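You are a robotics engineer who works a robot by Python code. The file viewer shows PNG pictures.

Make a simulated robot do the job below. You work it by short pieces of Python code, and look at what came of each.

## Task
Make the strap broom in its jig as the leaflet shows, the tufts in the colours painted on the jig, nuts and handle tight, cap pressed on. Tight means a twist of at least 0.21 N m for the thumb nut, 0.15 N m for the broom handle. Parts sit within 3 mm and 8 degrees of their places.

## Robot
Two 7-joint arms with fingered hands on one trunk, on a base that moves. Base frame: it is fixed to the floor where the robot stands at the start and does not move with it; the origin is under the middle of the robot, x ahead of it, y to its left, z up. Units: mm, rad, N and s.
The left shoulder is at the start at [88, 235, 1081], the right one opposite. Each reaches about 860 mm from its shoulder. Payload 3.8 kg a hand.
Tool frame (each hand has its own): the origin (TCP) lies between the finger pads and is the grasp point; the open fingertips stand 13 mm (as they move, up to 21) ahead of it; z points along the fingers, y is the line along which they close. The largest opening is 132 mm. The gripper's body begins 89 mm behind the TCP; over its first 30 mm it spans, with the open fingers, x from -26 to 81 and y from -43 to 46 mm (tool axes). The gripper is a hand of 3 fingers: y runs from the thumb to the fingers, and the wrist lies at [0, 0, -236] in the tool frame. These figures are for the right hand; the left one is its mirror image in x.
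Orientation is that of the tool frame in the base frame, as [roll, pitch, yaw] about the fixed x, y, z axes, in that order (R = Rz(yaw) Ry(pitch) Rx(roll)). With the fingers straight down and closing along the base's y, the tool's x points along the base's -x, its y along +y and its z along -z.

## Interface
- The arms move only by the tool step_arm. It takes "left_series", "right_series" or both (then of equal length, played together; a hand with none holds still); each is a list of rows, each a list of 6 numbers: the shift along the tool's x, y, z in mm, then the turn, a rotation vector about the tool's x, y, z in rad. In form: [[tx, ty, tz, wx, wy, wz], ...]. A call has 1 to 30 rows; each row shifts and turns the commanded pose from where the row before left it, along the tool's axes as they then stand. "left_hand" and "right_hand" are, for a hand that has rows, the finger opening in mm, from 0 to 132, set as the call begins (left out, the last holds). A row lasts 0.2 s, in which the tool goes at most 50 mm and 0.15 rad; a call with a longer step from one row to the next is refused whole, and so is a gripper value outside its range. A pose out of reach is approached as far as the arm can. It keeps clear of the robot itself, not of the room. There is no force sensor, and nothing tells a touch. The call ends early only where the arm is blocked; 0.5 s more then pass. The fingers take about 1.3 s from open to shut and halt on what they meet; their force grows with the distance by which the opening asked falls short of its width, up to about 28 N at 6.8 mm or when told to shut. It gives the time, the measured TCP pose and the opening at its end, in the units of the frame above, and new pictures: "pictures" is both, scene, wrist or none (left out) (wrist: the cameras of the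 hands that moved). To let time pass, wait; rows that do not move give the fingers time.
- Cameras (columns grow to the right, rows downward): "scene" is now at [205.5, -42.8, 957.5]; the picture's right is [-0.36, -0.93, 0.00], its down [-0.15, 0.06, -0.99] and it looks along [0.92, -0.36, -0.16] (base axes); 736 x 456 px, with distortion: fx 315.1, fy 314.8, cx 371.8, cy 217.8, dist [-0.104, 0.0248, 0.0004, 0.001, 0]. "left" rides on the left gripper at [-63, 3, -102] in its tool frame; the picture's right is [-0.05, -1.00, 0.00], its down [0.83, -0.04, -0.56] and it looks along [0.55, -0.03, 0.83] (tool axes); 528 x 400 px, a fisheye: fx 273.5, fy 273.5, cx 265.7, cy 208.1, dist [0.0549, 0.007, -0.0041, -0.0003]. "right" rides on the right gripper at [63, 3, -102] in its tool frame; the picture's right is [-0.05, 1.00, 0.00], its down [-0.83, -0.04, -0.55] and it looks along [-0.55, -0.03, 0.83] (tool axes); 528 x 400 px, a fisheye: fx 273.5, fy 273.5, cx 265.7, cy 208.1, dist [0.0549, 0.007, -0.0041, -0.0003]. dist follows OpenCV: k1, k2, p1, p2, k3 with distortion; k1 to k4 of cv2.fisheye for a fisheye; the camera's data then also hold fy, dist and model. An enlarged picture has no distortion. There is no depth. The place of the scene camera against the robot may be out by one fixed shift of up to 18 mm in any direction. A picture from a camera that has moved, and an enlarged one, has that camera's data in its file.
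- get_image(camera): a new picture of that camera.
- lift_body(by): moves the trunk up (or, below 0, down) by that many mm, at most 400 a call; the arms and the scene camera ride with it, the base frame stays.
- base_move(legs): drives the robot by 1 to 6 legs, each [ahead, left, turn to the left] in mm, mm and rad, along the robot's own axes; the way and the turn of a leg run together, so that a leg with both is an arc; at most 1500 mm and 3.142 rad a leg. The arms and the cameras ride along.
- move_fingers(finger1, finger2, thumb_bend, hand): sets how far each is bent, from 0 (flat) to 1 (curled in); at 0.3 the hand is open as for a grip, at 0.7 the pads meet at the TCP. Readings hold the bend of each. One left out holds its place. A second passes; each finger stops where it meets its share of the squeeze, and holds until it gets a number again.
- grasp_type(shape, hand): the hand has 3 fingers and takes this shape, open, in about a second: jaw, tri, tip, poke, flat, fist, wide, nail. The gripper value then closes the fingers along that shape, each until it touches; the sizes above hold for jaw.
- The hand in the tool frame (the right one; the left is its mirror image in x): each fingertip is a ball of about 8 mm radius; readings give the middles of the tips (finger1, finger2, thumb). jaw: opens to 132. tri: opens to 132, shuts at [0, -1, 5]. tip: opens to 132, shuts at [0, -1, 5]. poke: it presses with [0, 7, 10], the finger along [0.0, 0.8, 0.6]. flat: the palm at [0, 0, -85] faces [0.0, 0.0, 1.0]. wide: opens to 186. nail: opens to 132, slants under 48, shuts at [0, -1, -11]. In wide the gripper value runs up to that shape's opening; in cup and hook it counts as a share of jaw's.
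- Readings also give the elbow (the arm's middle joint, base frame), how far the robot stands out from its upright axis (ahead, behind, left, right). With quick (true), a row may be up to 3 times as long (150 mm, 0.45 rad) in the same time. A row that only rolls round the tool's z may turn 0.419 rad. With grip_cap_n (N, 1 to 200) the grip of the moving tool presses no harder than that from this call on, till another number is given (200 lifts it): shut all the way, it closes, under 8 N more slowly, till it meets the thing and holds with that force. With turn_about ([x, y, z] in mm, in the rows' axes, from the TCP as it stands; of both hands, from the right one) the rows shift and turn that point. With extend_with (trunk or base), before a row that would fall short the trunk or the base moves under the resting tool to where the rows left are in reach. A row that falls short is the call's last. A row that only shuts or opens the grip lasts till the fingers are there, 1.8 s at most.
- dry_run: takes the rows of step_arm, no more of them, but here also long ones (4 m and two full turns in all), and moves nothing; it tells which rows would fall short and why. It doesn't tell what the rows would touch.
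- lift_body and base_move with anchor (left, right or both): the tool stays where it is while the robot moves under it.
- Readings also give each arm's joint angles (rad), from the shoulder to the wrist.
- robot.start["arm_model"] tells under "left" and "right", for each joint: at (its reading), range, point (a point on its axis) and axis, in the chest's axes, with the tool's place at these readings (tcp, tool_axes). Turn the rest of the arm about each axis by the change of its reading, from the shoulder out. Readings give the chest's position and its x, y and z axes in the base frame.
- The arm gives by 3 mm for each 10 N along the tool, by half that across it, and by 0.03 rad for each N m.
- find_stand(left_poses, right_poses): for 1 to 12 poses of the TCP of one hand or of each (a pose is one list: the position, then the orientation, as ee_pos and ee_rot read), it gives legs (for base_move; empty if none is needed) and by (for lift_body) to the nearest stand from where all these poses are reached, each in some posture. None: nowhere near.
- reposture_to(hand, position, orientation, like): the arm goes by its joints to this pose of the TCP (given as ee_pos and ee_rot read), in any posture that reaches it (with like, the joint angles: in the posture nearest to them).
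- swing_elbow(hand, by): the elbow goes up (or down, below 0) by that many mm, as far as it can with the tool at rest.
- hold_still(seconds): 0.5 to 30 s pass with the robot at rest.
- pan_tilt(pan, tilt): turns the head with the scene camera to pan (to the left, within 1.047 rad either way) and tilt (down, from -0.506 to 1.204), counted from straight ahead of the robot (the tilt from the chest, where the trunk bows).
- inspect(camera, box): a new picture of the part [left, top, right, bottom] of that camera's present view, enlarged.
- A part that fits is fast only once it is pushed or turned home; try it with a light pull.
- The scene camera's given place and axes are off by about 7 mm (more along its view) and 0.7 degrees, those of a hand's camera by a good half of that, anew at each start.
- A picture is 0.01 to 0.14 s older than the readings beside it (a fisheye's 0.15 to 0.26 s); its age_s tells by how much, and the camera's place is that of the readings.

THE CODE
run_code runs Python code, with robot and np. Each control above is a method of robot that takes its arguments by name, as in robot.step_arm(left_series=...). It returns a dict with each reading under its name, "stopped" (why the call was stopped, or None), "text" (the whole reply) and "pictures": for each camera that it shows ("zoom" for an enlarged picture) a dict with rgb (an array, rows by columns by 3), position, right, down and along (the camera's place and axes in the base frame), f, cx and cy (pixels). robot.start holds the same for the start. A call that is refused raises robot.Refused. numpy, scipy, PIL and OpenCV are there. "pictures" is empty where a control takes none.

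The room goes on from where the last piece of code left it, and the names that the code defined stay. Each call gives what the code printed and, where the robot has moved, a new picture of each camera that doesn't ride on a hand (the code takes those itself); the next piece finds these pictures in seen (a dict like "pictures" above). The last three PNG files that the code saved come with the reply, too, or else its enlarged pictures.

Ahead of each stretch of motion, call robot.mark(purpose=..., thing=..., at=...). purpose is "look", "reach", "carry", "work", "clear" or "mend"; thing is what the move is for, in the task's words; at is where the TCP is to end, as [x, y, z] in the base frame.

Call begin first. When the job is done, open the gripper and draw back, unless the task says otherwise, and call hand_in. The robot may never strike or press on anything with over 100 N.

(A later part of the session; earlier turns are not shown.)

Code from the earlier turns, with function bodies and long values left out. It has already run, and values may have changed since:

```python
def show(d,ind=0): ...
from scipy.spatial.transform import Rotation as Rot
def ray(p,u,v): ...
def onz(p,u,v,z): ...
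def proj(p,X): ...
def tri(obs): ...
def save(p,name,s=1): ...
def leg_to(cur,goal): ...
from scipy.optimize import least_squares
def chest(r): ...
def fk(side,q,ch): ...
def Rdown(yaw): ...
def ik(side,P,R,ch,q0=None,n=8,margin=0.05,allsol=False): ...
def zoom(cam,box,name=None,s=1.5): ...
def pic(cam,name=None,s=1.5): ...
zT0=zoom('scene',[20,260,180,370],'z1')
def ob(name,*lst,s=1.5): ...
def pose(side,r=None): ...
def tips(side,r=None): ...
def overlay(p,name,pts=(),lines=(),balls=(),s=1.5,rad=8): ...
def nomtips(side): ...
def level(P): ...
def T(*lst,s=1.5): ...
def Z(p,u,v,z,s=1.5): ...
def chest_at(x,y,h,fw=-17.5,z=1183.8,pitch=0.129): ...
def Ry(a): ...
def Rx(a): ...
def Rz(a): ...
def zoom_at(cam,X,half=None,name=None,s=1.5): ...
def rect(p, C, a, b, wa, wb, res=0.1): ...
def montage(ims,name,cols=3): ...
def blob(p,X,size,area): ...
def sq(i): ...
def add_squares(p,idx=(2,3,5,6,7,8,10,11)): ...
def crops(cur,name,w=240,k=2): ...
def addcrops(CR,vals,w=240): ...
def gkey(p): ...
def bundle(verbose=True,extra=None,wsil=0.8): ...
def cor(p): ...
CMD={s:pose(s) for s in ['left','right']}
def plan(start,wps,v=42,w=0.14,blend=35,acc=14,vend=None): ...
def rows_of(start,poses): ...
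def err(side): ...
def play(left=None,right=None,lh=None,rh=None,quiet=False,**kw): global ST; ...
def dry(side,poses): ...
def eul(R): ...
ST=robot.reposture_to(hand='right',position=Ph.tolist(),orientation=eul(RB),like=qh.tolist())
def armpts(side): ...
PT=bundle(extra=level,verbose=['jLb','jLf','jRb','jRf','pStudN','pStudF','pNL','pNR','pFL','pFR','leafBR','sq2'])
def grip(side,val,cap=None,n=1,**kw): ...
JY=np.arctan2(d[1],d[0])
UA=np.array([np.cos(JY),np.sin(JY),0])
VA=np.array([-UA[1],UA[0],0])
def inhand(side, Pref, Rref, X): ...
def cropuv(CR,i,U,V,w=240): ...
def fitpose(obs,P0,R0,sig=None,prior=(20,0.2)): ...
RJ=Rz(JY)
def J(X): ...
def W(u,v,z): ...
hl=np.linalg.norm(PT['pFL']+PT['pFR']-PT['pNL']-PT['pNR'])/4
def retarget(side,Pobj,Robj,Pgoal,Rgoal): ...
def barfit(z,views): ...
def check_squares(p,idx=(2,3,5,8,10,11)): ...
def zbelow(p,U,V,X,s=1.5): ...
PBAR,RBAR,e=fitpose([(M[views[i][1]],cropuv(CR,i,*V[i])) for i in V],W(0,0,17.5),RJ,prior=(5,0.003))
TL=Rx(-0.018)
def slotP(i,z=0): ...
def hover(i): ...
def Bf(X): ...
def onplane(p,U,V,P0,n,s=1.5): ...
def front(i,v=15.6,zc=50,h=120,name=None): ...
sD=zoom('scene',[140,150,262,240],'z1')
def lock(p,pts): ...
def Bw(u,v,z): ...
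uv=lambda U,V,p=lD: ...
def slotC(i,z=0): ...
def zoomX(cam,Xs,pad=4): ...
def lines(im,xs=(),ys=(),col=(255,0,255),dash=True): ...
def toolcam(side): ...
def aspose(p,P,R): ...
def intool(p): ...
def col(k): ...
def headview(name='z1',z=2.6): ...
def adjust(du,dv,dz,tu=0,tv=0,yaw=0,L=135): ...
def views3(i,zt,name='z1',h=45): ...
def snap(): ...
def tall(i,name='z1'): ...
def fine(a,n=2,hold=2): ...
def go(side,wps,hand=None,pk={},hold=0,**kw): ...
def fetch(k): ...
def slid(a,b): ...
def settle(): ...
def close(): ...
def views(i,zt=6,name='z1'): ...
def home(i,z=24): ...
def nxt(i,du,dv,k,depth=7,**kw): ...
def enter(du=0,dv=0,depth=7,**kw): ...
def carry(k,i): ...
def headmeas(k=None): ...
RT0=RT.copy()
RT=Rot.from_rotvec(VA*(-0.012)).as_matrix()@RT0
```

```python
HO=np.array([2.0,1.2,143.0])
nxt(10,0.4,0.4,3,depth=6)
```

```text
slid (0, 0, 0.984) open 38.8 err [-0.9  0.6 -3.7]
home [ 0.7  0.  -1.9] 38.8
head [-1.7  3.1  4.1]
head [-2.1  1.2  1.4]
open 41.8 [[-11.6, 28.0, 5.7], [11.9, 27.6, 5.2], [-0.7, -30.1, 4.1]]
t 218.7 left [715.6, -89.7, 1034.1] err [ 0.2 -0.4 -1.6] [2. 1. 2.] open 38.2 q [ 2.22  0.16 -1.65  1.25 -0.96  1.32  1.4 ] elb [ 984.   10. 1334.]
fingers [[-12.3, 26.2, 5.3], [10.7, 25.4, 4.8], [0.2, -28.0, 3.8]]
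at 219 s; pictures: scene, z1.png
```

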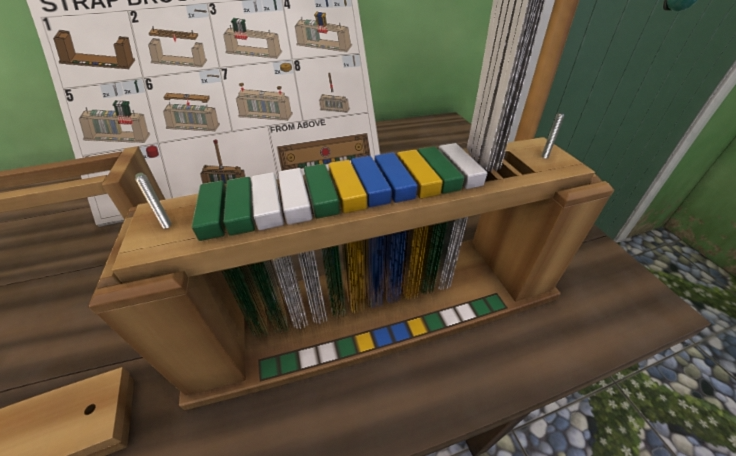

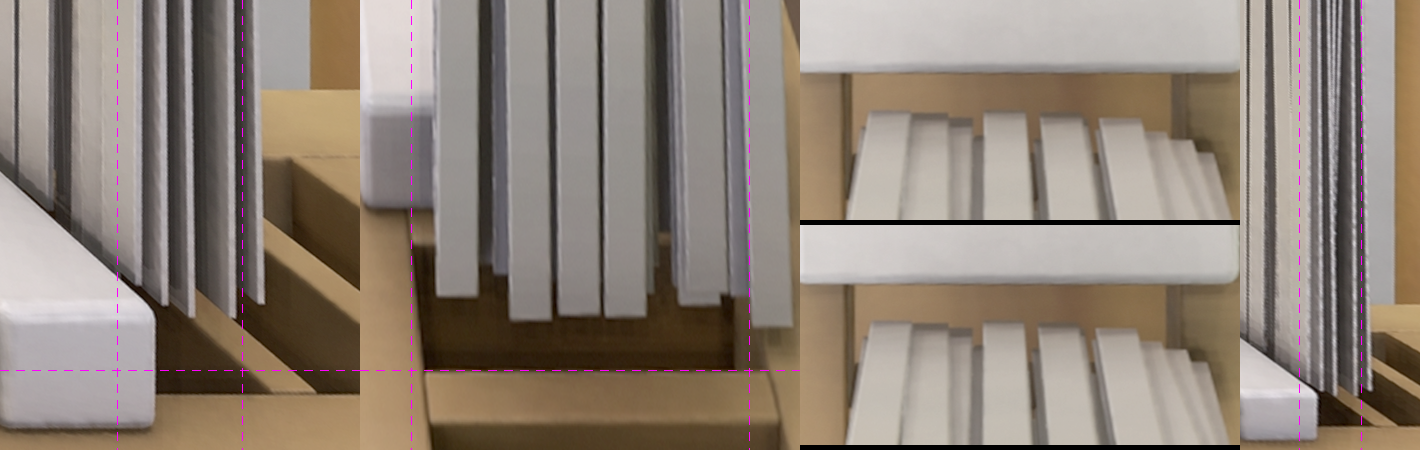

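```python
fine(adjust(0.6,1.0,-2.5));views(11,5)
```

```text
t 219.6 left [715.7, -89.4, 1032.5] err [-0.2 -1.1 -0.7] [2. 1. 2.] open 38.2 q [ 2.22  0.16 -1.65  1.25 -0.97  1.31  1.41] elb [ 987.    7. 1330.]
fingers [[-12.3, 26.2, 5.3], [10.7, 25.4, 4.8], [0.2, -28.0, 3.8]]
at 220 s; pictures: scene, z1.png
```

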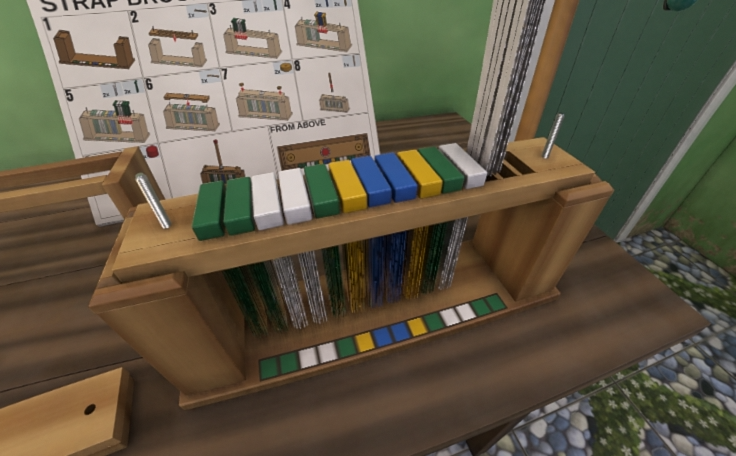

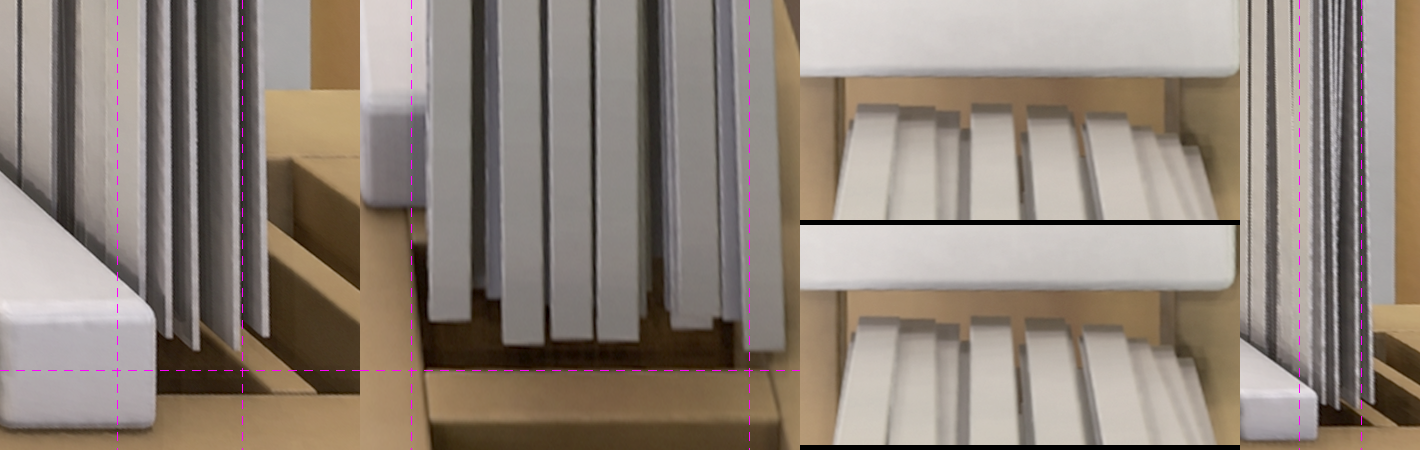

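```python
nxt(11,0.5,0.3,10,depth=6.5)
```

```text
slid (0, 0, 0.98) open 38.2 err [ 0.3 -0.5 -1.7]
home [ 0.3  0.1 -0.8] 38.1
head [-0.5  1.6  2.6]
head [-0.2  1.1  1.9]
open 41.6 [[-12.1, 27.7, 4.6], [11.9, 27.5, 5.5], [0.3, -29.5, 2.7]]
t 235.4 left [696.4, -91.8, 1032.5] err [-2.1 -0.6 -3.2] [1. 5. 2.] open 39.1 q [ 2.26  0.09 -1.71  1.16 -0.88  1.3   1.35] elb [ 965.   18. 1334.]
fingers [[-12.6, 26.2, 5.2], [12.3, 26.9, 5.1], [-0.1, -29.1, 4.5]]
at 235 s; pictures: scene, z1.png
```

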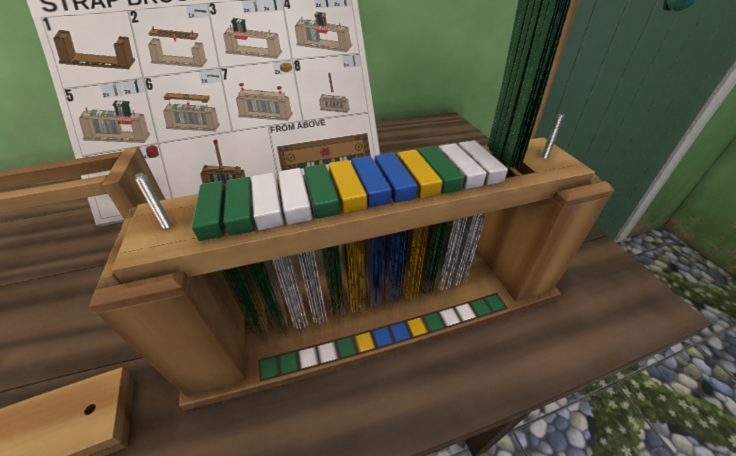

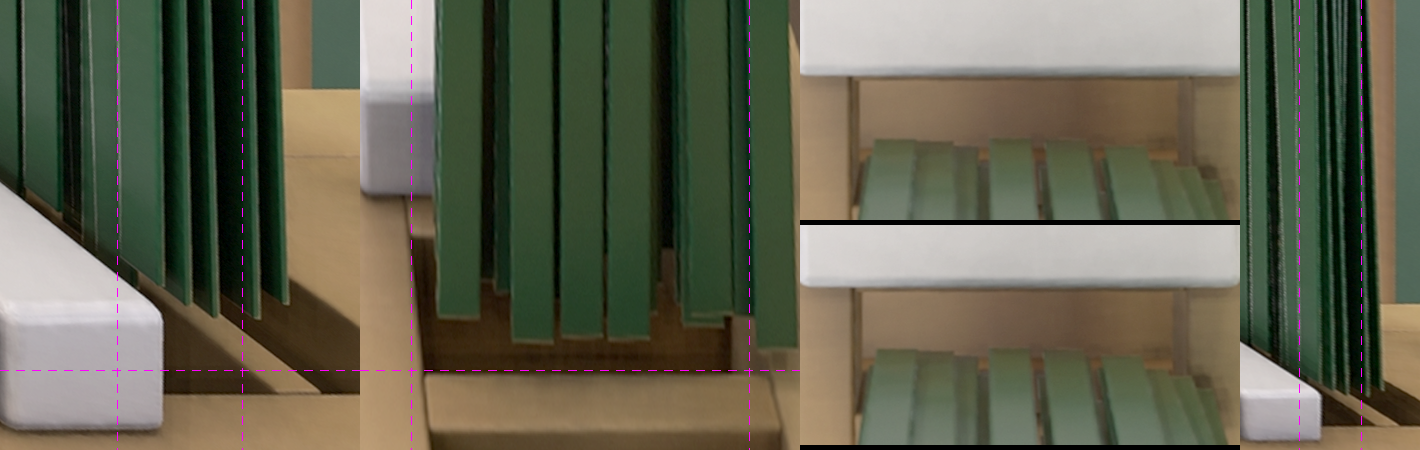

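```python
fine(adjust(2.6,1.0,-1.8,tv=-0.026));views(12,5)
```

```text
t 236.3 left [696.1, -91.7, 1033.2] err [-1.4 -1.4 -0.6] [ 1. -1.  2.] open 40.5 q [ 2.27  0.06 -1.71  1.12 -0.87  1.33  1.34] elb [ 957.   22. 1333.]
fingers [[-12.6, 26.2, 5.2], [12.3, 26.9, 5.1], [0.0, -29.5, 2.5]]
at 236 s; pictures: scene, z1.png
```

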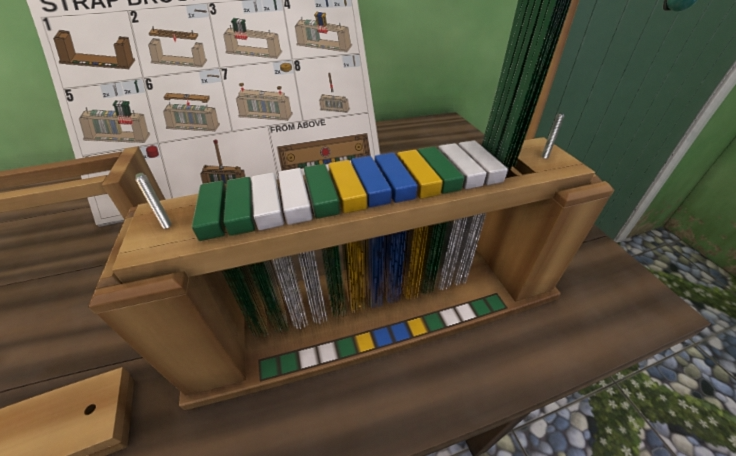

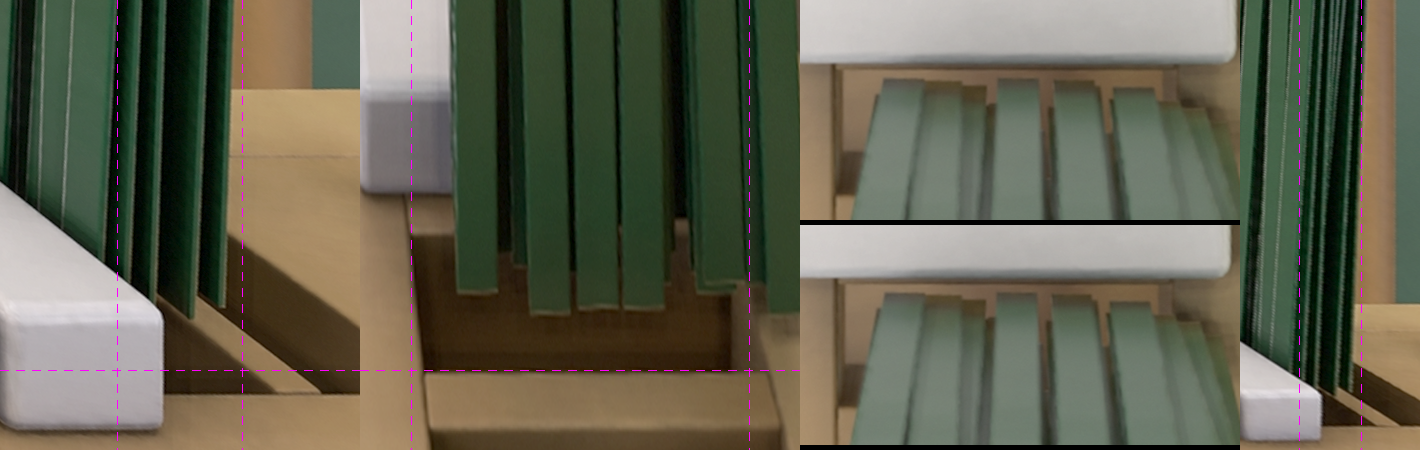

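```python
fine(adjust(-0.8,3.1,-1.2,tu=0.018));views(12,4)
```

```text
t 237.2 left [696.0, -91.2, 1031.1] err [-0.7 -1.5 -1.5] [1. 5. 2.] open 40.5 q [ 2.26  0.06 -1.71  1.1  -0.86  1.34  1.33] elb [ 954.   20. 1330.]
fingers [[-12.6, 26.2, 5.2], [12.3, 26.9, 5.1], [0.0, -29.5, 2.5]]
at 237 s; pictures: scene, z1.png
```

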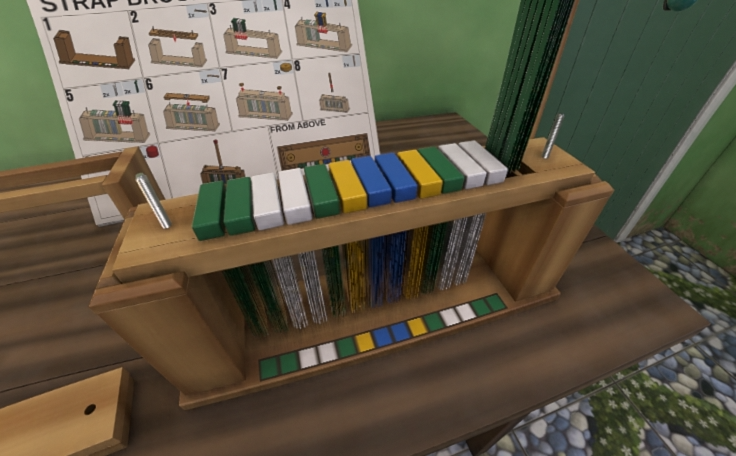

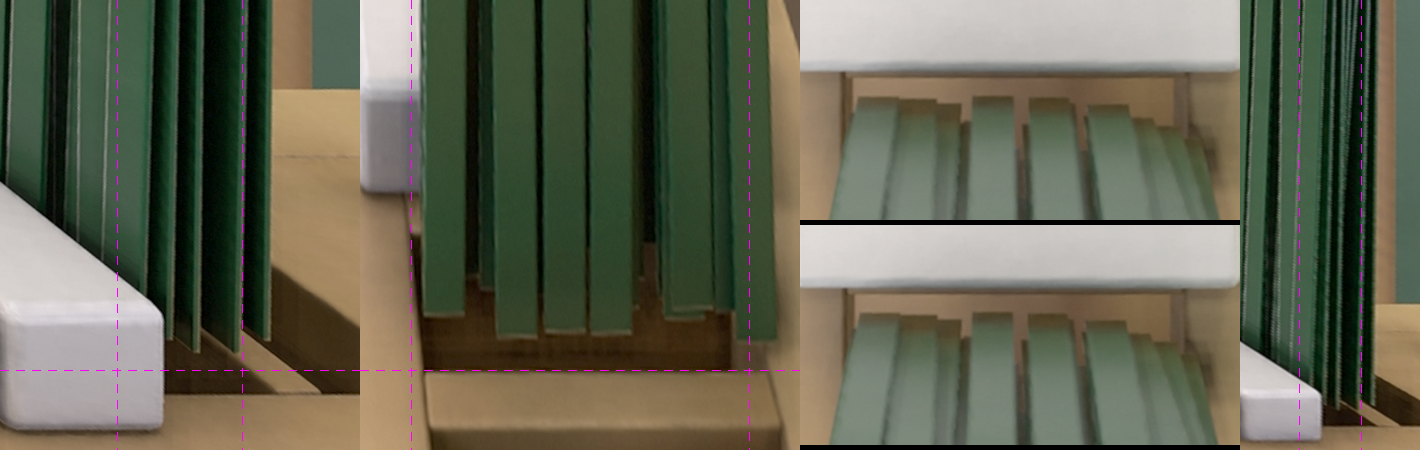

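```python
nxt(12,0.0,0.0,11,depth=7)
```

```text
slid (0, 0, 0.989) open 40.5 err [ 0.1 -0.2 -1.2]
home [-1.  -1.5 -2. ] 40.6
head [0.7 1.6 3.4]
head [-0.7  0.4  1.4]
open 40.5 [[-11.7, 27.9, 5.3], [11.7, 29.7, 6.0], [-0.4, -28.0, 4.1]]
t 253.2 left [681.6, -94.5, 1033.5] err [-0.  -1.5 -2.2] [4. 0. 0.] open 39.9 q [ 2.29  0.02 -1.75  1.05 -0.81  1.31  1.3 ] elb [ 942.   32. 1335.]
fingers [[-12.1, 26.5, 4.3], [11.7, 26.6, 4.5], [0.5, -28.7, 3.7]]
at 253 s; pictures: scene, z1.png
```

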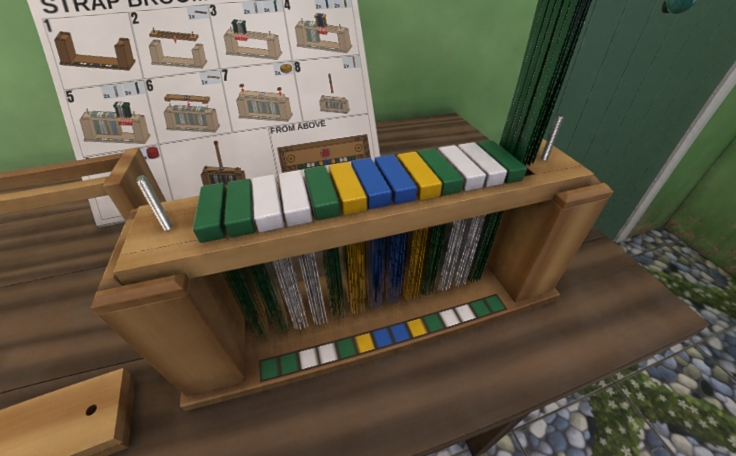

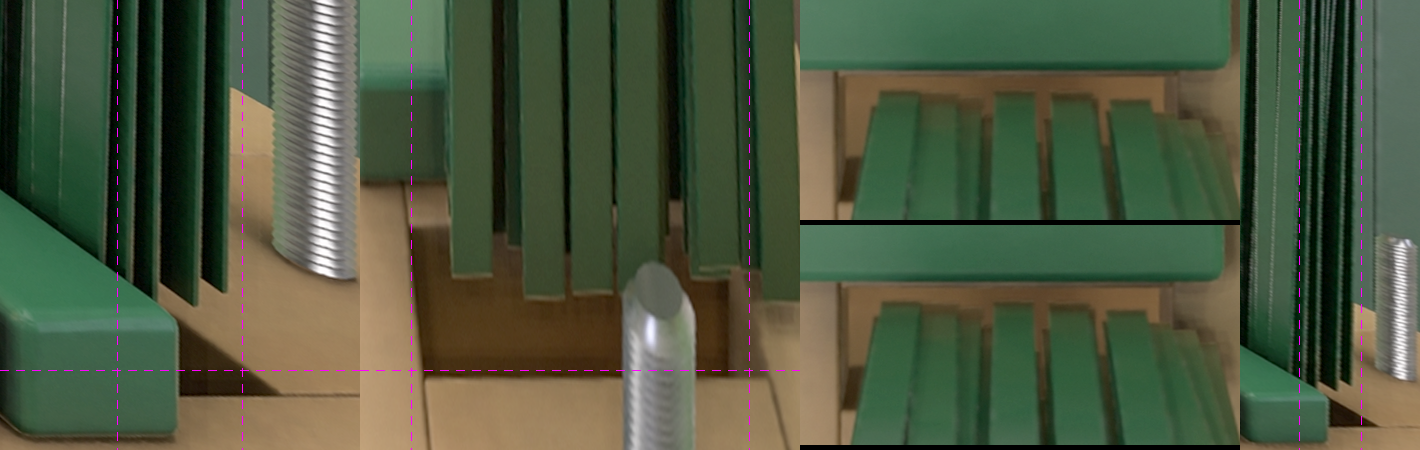

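```python
fine(adjust(-0.9,2.7,-2.8,tu=0.012));views(13,4)
```

```text
t 254.1 left [681.7, -92.7, 1030.6] err [ 1.1 -0.6 -2.3] [-1. -2.  0.] open 39.9 q [ 2.28  0.01 -1.75  1.04 -0.8   1.31  1.29] elb [ 941.   27. 1330.]
fingers [[-12.1, 26.5, 4.3], [11.7, 26.6, 4.5], [0.5, -28.7, 3.7]]
at 254 s; pictures: scene, z1.png
```

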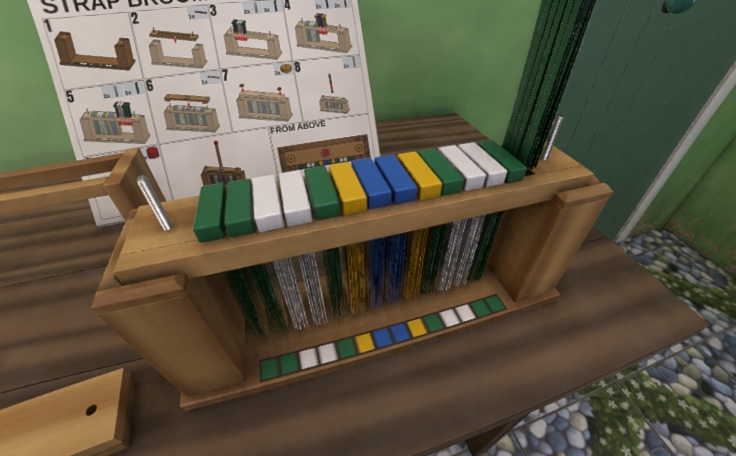

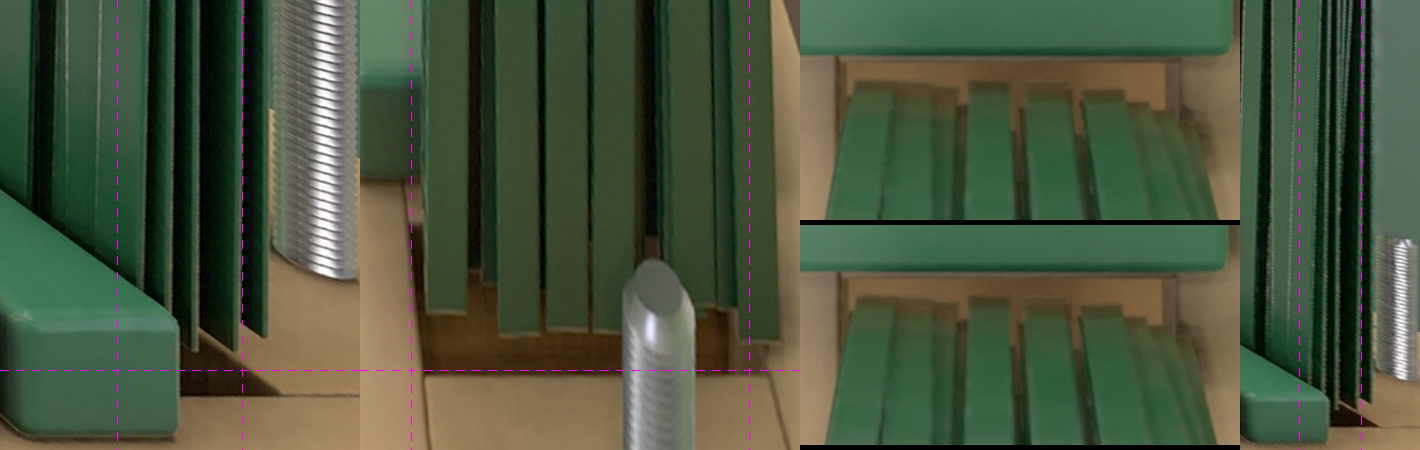

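```python
nxt(13,-0.1,0.2,None,depth=7)
TC=(PT['holeL']+PT['holeR'])/2;d=PT['holeL']-PT['holeR'];TY=np.arctan2(d[1],d[0]);print(TC,TY,np.linalg.norm(d),PT['tStud'])
RTB=Rdown(TY)@TL
GT=TC+[0,0,0.5]+[0.3,0,1.0]
robot.mark(purpose='reach',thing='top bar',at=[float(x) for x in GT])
P,R=CMD['left'];up=P.copy();up[2]=975
ps=plan(CMD['left'],[(up,R),(np.array([1060,-25,965]),RTB),(GT+[0,0,110],RTB),(GT+[0,0,35],RTB)],v=45,acc=13,vend=5,blend=[28,60,50])
dry('left',ps)
play(left=ps+[ps[-1]],lh=72,grip_cap_n=200)
sR=zoom('scene',[170,120,560,370],'z1')
p=pic('left');overlay(p,'z2',pts=[PT[k] for k in ['holeL','holeR','tStud','tBL','tBR','tFL','tFR','nutL']],balls=tips('left'))
```

```text
slid (0, 0, 0.987) open 39.9 err [-1.3 -1.1 -2.3]
home [-0.9 -0.5 -0.6] 39.9
[1168.15   16.34  764.  ] 0.22069012249039166 280.7325127331268 [1167.79   16.05  781.02]
every row is in reach
left fingertips at the last pose, as now bent (base frame): [[1172.0, 52.0, 794.0], [1149.0, 47.0, 794.0], [1176.0, -19.0, 794.0]]
t 262.6 left [1167.3, 17.9, 797.9] err [-1.2  1.6 -2.6] [ 2. -1. -2.] open 71.0 q [ 1.65  1.29 -2.16  2.21 -1.89  0.81  1.41] elb [1355.  113. 1246.]
at 263 s; pictures: scene, z1.png, z2.png
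```

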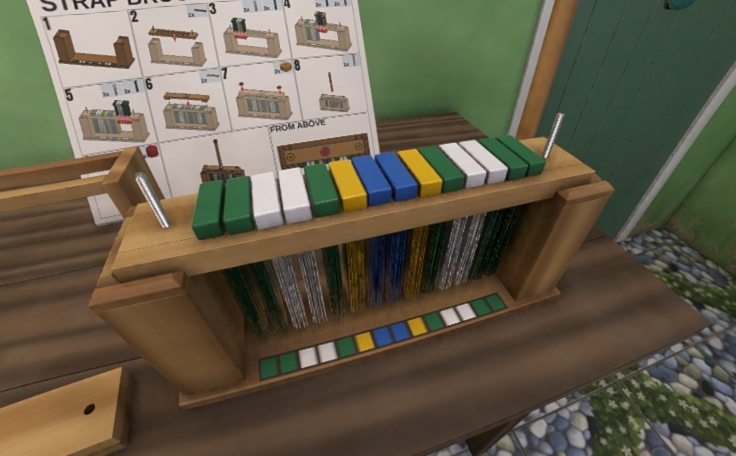

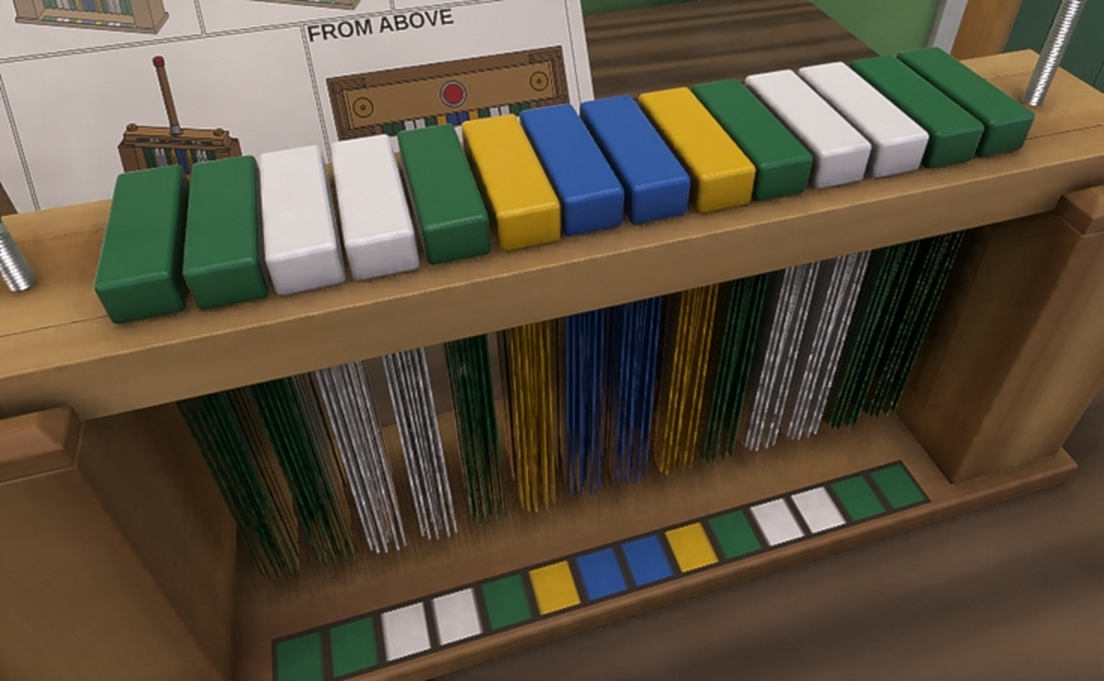

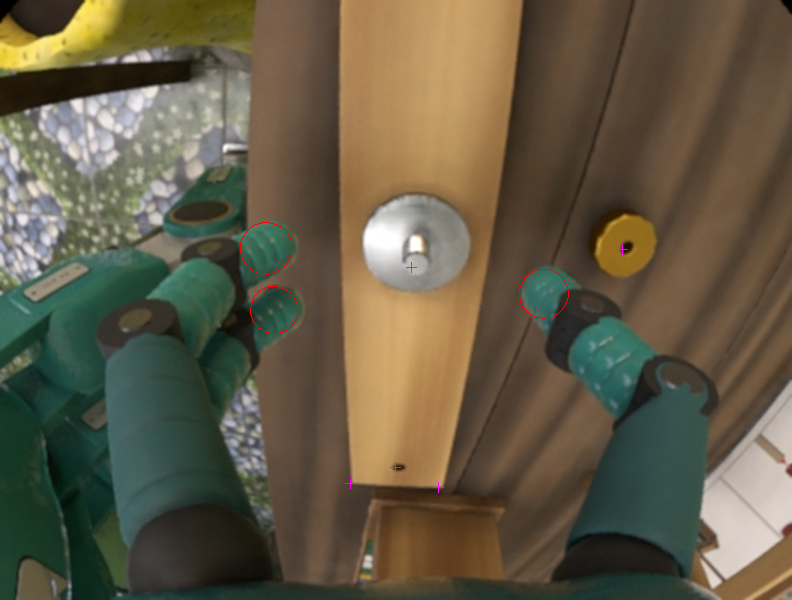

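```python
lT1=zoom('left',[225,110,330,215],'z1');lT2=zoom('left',[222,260,312,350],'z2')
for n,(U,V) in dict(a=(721,408),b=(775,386)).items(): print(Z(zT0,U,V,764))
im,_=rect(zT0,PT['holeR'],UA,VA,20,20,0.05);im2,_=rect(sD,Bw(140,0,37.4),UA,VA,20,20,0.05);im3,_=rect(zT0,PT['nutL'],UA,VA,36,36,0.09)
montage([im,im2,im3],'z3')
```

```text
[1034.18  -11.97  764.  ]
[1027.96  -16.92  764.  ]
at 263 s; pictures: z1.png, z2.png, z3.png
```

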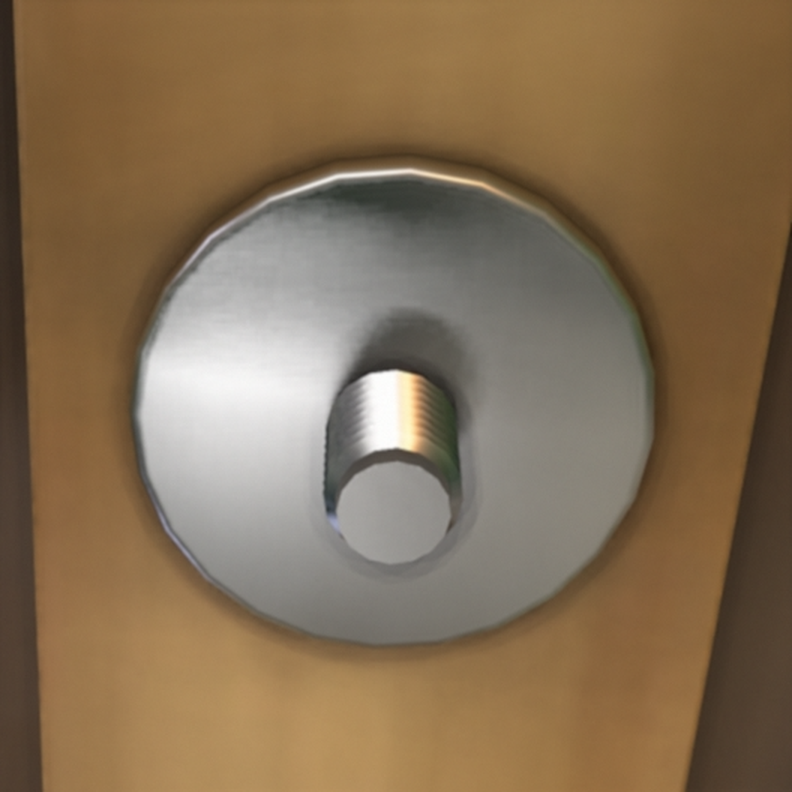

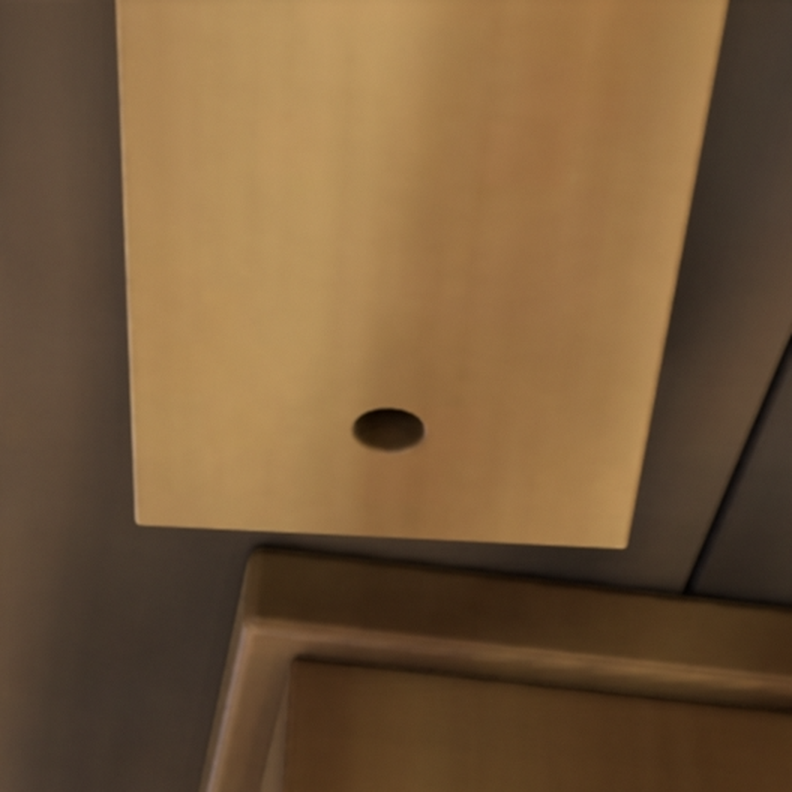

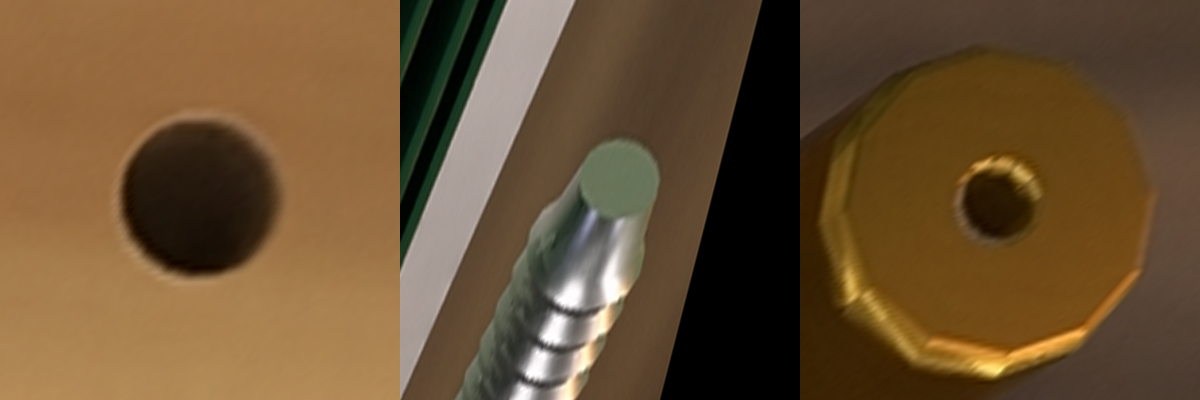

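```python
print({k:((PT[k]-TC)@Rz(TY)).round(1).tolist() for k in ['holeL','holeR','tBL','tBR','tFL','tFR','tStud']})
MT={k:(PT[k]-TC)@Rz(TY) for k in ['holeL','holeR','tBL','tBR','tFL','tFR','tStud']}
MT.update(holeL=np.array([140.2,0,0]),holeR=np.array([-140.2,0,0]),tStud=np.array([0,0,17.]),tBL=np.array([159.7,-27.6,0]),tFL=np.array([159.7,27.6,0]),tBR=np.array([-159.7,-27.6,0]),tFR=np.array([-159.7,27.6,0]))
def UV(p,U,V,s=1.5): return (p,(U+.5)/s-.5,(V+.5)/s-.5)
P,R=CMD['left'];a,b=aspose(lT1,P,R),aspose(lT2,P,R)
Pt,Rt,e=fitpose([(MT['tStud'],UV(a,393,513)),(MT['holeR'],UV(b,388,429)),(MT['tFR'],UV(b,137,524)),(MT['tBR'],UV(b,627,548)),((0,0,2),UV(a,394,408))],TC,Rz(TY),prior=(5,0.006))
print(Pt-TC,Rot.from_matrix(Rt@Rz(TY).T).as_rotvec()*1000,e)
```

```text
{'holeL': [140.4, -0.0, -0.1], 'holeR': [-140.4, 0.0, 0.1], 'tBL': [159.5, -27.5, -0.1], 'tBR': [-160.4, -27.7, -0.1], 'tFL': [159.7, 27.7, -0.2], 'tFR': [-160.6, 27.7, -0.1], 'tStud': [-0.4, -0.2, 17.0]}
[ 5.4  -0.4   5.39] [-1.9  -3.14  3.18] [0.5 0.2 0.  0.2 0.5]
at 263 s; pictures: none, as the robot has not moved
```

```python
GT=TC+np.array([2.0,0,4.0])
go('left',[(GT,RTB)],pk=dict(v=14,acc=6,vend=3))
grip('left',0,cap=200,n=2);print(ST['left_fingertips'])
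p=pic('left');overlay(p,'z2',balls=tips('left'))
```

```text
t 264.0 left [1168.1, 15.6, 766.3] err [-2.1 -0.7 -1.7] [ 2. -1. -2.] open 71.0 q [ 1.58  1.23 -2.17  2.14 -1.95  0.76  1.44] elb [1347.   98. 1226.]
t 265.5 left [1168.1, 15.5, 766.0] err [-2.1 -0.8 -2. ] [ 3. -0. -2.] open 50.5 q [ 1.58  1.23 -2.17  2.14 -1.95  0.76  1.44] elb [1347.   98. 1226.]
[[-12.0, 33.1, 5.1], [11.6, 32.3, 5.1], [-0.4, -33.2, 3.5]]
at 266 s; pictures: scene, z2.png
```

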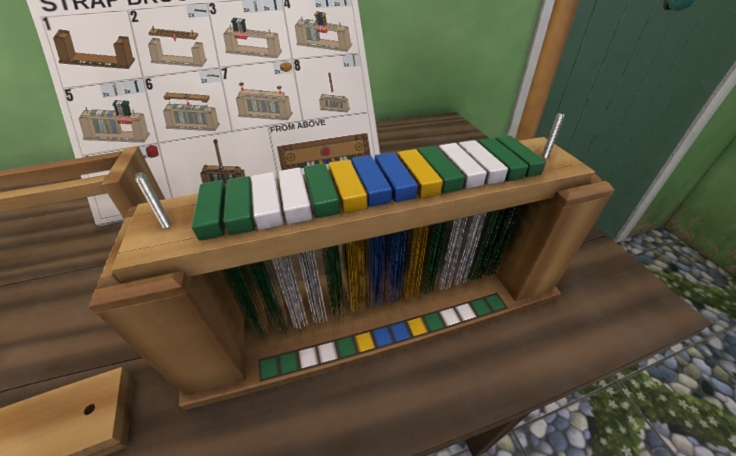

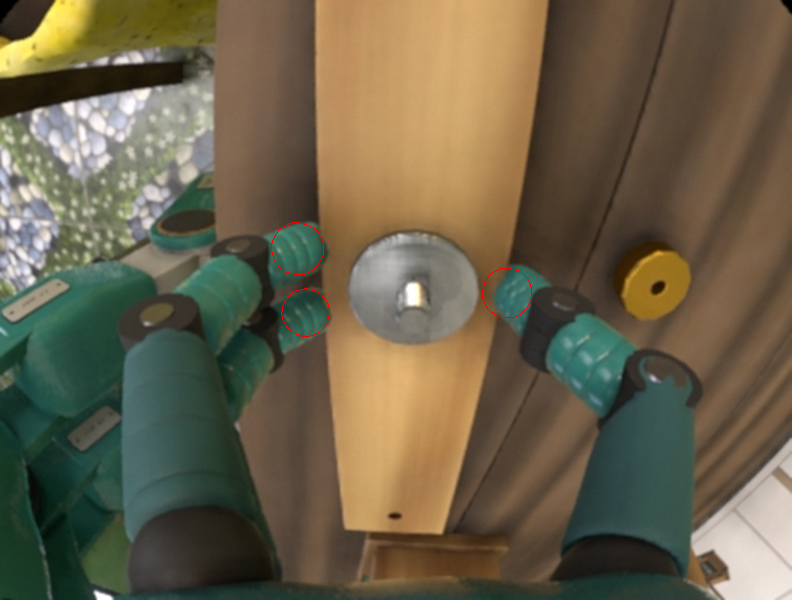

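```python
RTP=Rdown(JY)@TL
HT=Bw(2.0,-0.3,37.4+22+6+4)
robot.mark(purpose='carry',thing='top bar',at=[float(x) for x in Bw(0,0,25)])
P,R=CMD['left']
ps=plan(CMD['left'],[(P+[0,0,20],R),(np.array([P[0],P[1]-25,985]),Rdown(0.15)@TL),(HT+[0,0,22],RTP),(HT,RTP)],v=40,acc=10,vend=3,blend=[0,38,10])
play(left=ps+[ps[-1]]*2)
P,R=CMD['left']
def toppred(n): return Bw(*(MT[n]+[0,-0.3,65.4]))
tv_=[('scene','holeL'),('scene','holeR'),('scene','tFL'),('scene','tFR'),('scene','tBL'),('scene','tBR'),('right','holeR'),('right','tFR'),('right','tBR'),('right','tStud'),('left','holeR'),('left','tStud')]
CR=crops([(c,toppred(n)) for c,n in tv_],'z1',k=1)
p=pic('right','z2')
```

```text
t 270.0 left [790.3, -82.7, 960.9] err [-0.9 -0.5 -1.1] [-0. -0.  5.] open 49.9 q [ 2.11  0.34 -1.75  1.59 -1.12  1.12  1.51] elb [1055.  -13. 1317.]
at 270 s; pictures: scene, z1.png, z2.png
```

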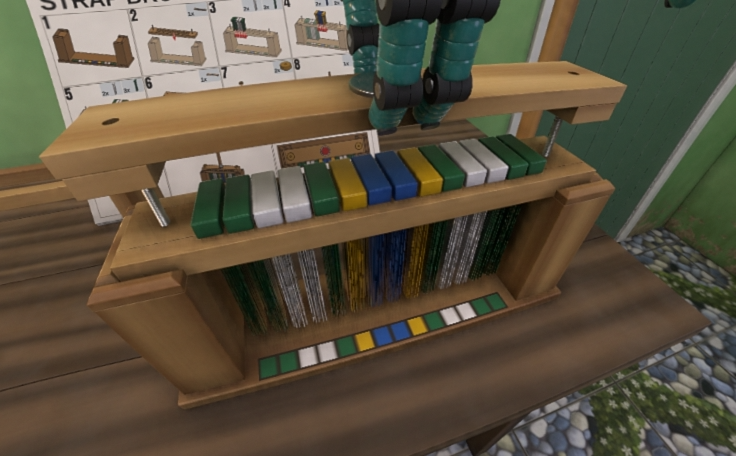

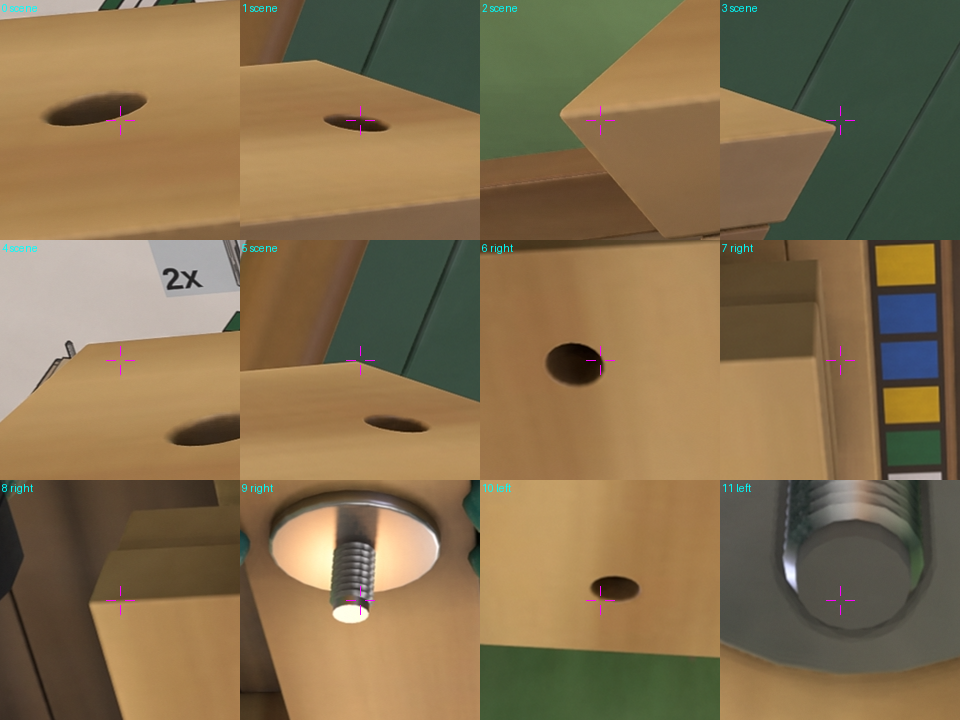

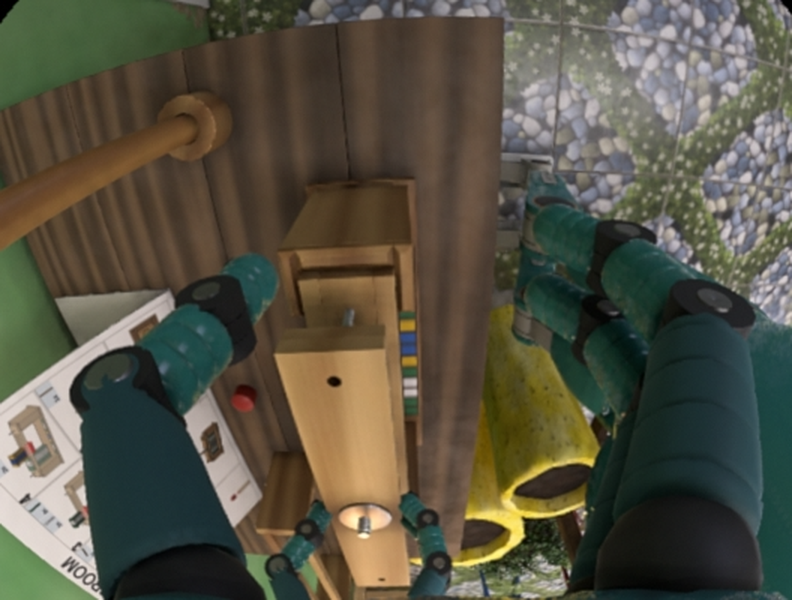

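```python
MB=dict(NL=(-hl,30,0),FL=(hl,30,0),NR=(-hl,-30,0),FR=(hl,-30,0),sNb=(-140,0,0),sFb=(140,0,0),sNm=(-140,0,20),sFm=(140,0,20))
bv=[('scene','NL'),('scene','FL'),('scene','sNb'),('scene','sFb'),('right','NL'),('right','NR'),('right','sNb')]
CRb=crops([(c,Bw(*MB[n])) for c,n in bv]+[('right',toppred('holeL'))],'z1',k=1)
```

```text
at 270 s; pictures: z1.png
```

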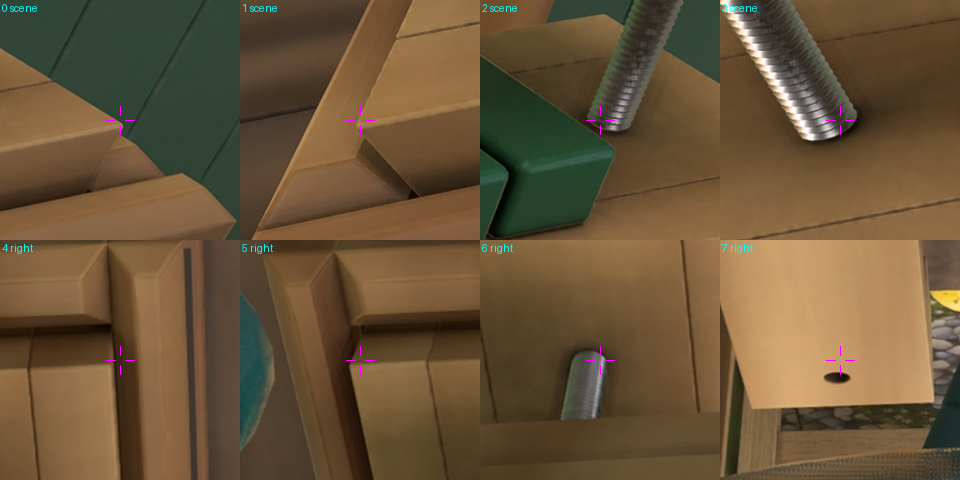

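```python
def jointfit(ob_b,ob_t,Pt0,Rt0):
    cams=['scene','right','left']
    def pre(ob): 
        out=[]
        for m,(p,u,v) in ob:
            o,d=ray(cor(p),u,v);out.append((np.array(m,float),cams.index(p['cam']),o,d))
        return out
    A_,B_=pre(ob_b),pre(ob_t)
    def un(x):
        return PBAR+RBAR@[x[0],x[1],0],Rz(x[2]/1000)@RBAR,Pt0+x[3:6],Rot.from_rotvec(x[6:9]/1000).as_matrix()@Rt0,x[9:].reshape(3,6)
    sg=np.array([[.3]*3+[.7]*3,[1.5]*3+[3]*3,[1.5]*3+[3]*3])
    def f(x,raw=False):
        Pb,Rb,Pt,Rt,c=un(x);e=[]
        for L,P,R in[(A_,Pb,Rb),(B_,Pt,Rt)]:
            for m,k,o,d in L: e.append(np.cross(P+R@m-o-c[k,:3],Rot.from_rotvec(c[k,3:]/1000).apply(d)))
        if raw: return np.linalg.norm(e,axis=1)
        return np.r_[np.ravel(e)/0.25,(c/sg).ravel(),x[:2]/1.0,x[2]/4]
    x=least_squares(f,np.zeros(27)).x;Pb,Rb,Pt,Rt,c=un(x)
    print('bar',x[:3].round(2),'res',f(x,True).round(1),'cams',c.round(1).tolist())
    print('top in bar',(Pt-Pb)@Rb,Rot.from_matrix(Rb.T@Rt).as_rotvec()*1000,'feet holes',[((Pt+Rt@[s*140.2,0,-22]-Pb)@Rb).round(2) for s in(1,-1)])
    return Pb,Rb,Pt,Rt
Vb={0:(123,125),1:(356,123),2:(611,122),3:(829,124),4:(113,364),5:(350,366),6:(588,366)}
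Vt={0:(95,109),1:(357,123),2:(560,113),3:(837,127),4:(88,344),5:(357,361),6:(575,364),7:(816,357),8:(90,603),9:(350,613),10:(615,588),11:(853,583)}
MT.update(tBR=np.array([-160.2,-27.7,0]),tFR=np.array([-160.2,27.7,0]),tBL=np.array([160,-27.7,0]),tFL=np.array([160,27.7,0]))
ob_b=[(MB[bv[i][1]],cropuv(CRb,i,*Vb[i])) for i in Vb]
ob_t=[(MT[tv_[i][1]],cropuv(CR,i,*Vt[i])) for i in Vt]+[(MT['holeL'],cropuv(CRb,7,837,378))]
Pb,Rb,Pt,Rt=jointfit(ob_b,ob_t,Bw(0,0,65.4),RJ)
```

```text
bar [ 0.38  0.89 -2.42] res [0.5 0.4 0.7 0.5 0.3 0.3 0.3 0.2 0.1 0.  0.1 0.1 0.1 0.1 0.2 0.1 0.2 0.
 0.1 0.1] cams [[0.0, -0.2, -0.2, 0.2, -0.1, 0.2], [1.0, 2.2, -1.9, 1.4, 2.4, 1.5], [-1.7, 1.5, 0.4, 0.6, 0.2, -0.2]]
top in bar [-0.26 -0.37 65.99] [-9.86 -9.24 11.92] feet holes [array([140.13,   1.09,  45.28]), array([-140.24,   -2.27,   42.7 ])]
at 270 s; pictures: none, as the robot has not moved
```

```python
PBAR2,RBAR2=Pb,Rb
fine(retarget('left',Pt,Rt,Pb+Rb@[0,0,61.8],Rb),n=2)
def topcrops(z):
    global CR,CRb
    tp_=lambda n:PBAR2+RBAR2@(MT[n]+[0,0,z])
    CR=crops([(c,tp_(n)) for c,n in tv2]+[(c,PBAR2+RBAR2@np.array(MB[n],float)) for c,n in bv2],'z1',k=1)
tv2=[('scene','holeL'),('scene','holeR'),('scene','tFL'),('scene','tFR'),('right','holeR'),('right','tFR'),('right','tBR'),('right','holeL')]
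bv2=[('scene','NL'),('scene','FL'),('right','NL'),('right','NR')]
topcrops(61.8)
```

```text
t 270.9 left [790.9, -82.3, 955.8] err [-0.6 -0.5 -2. ] [1. 2. 2.] open 49.9 q [ 2.09  0.35 -1.75  1.59 -1.12  1.11  1.48] elb [1057.  -16. 1311.]
at 271 s; pictures: scene, z1.png
```

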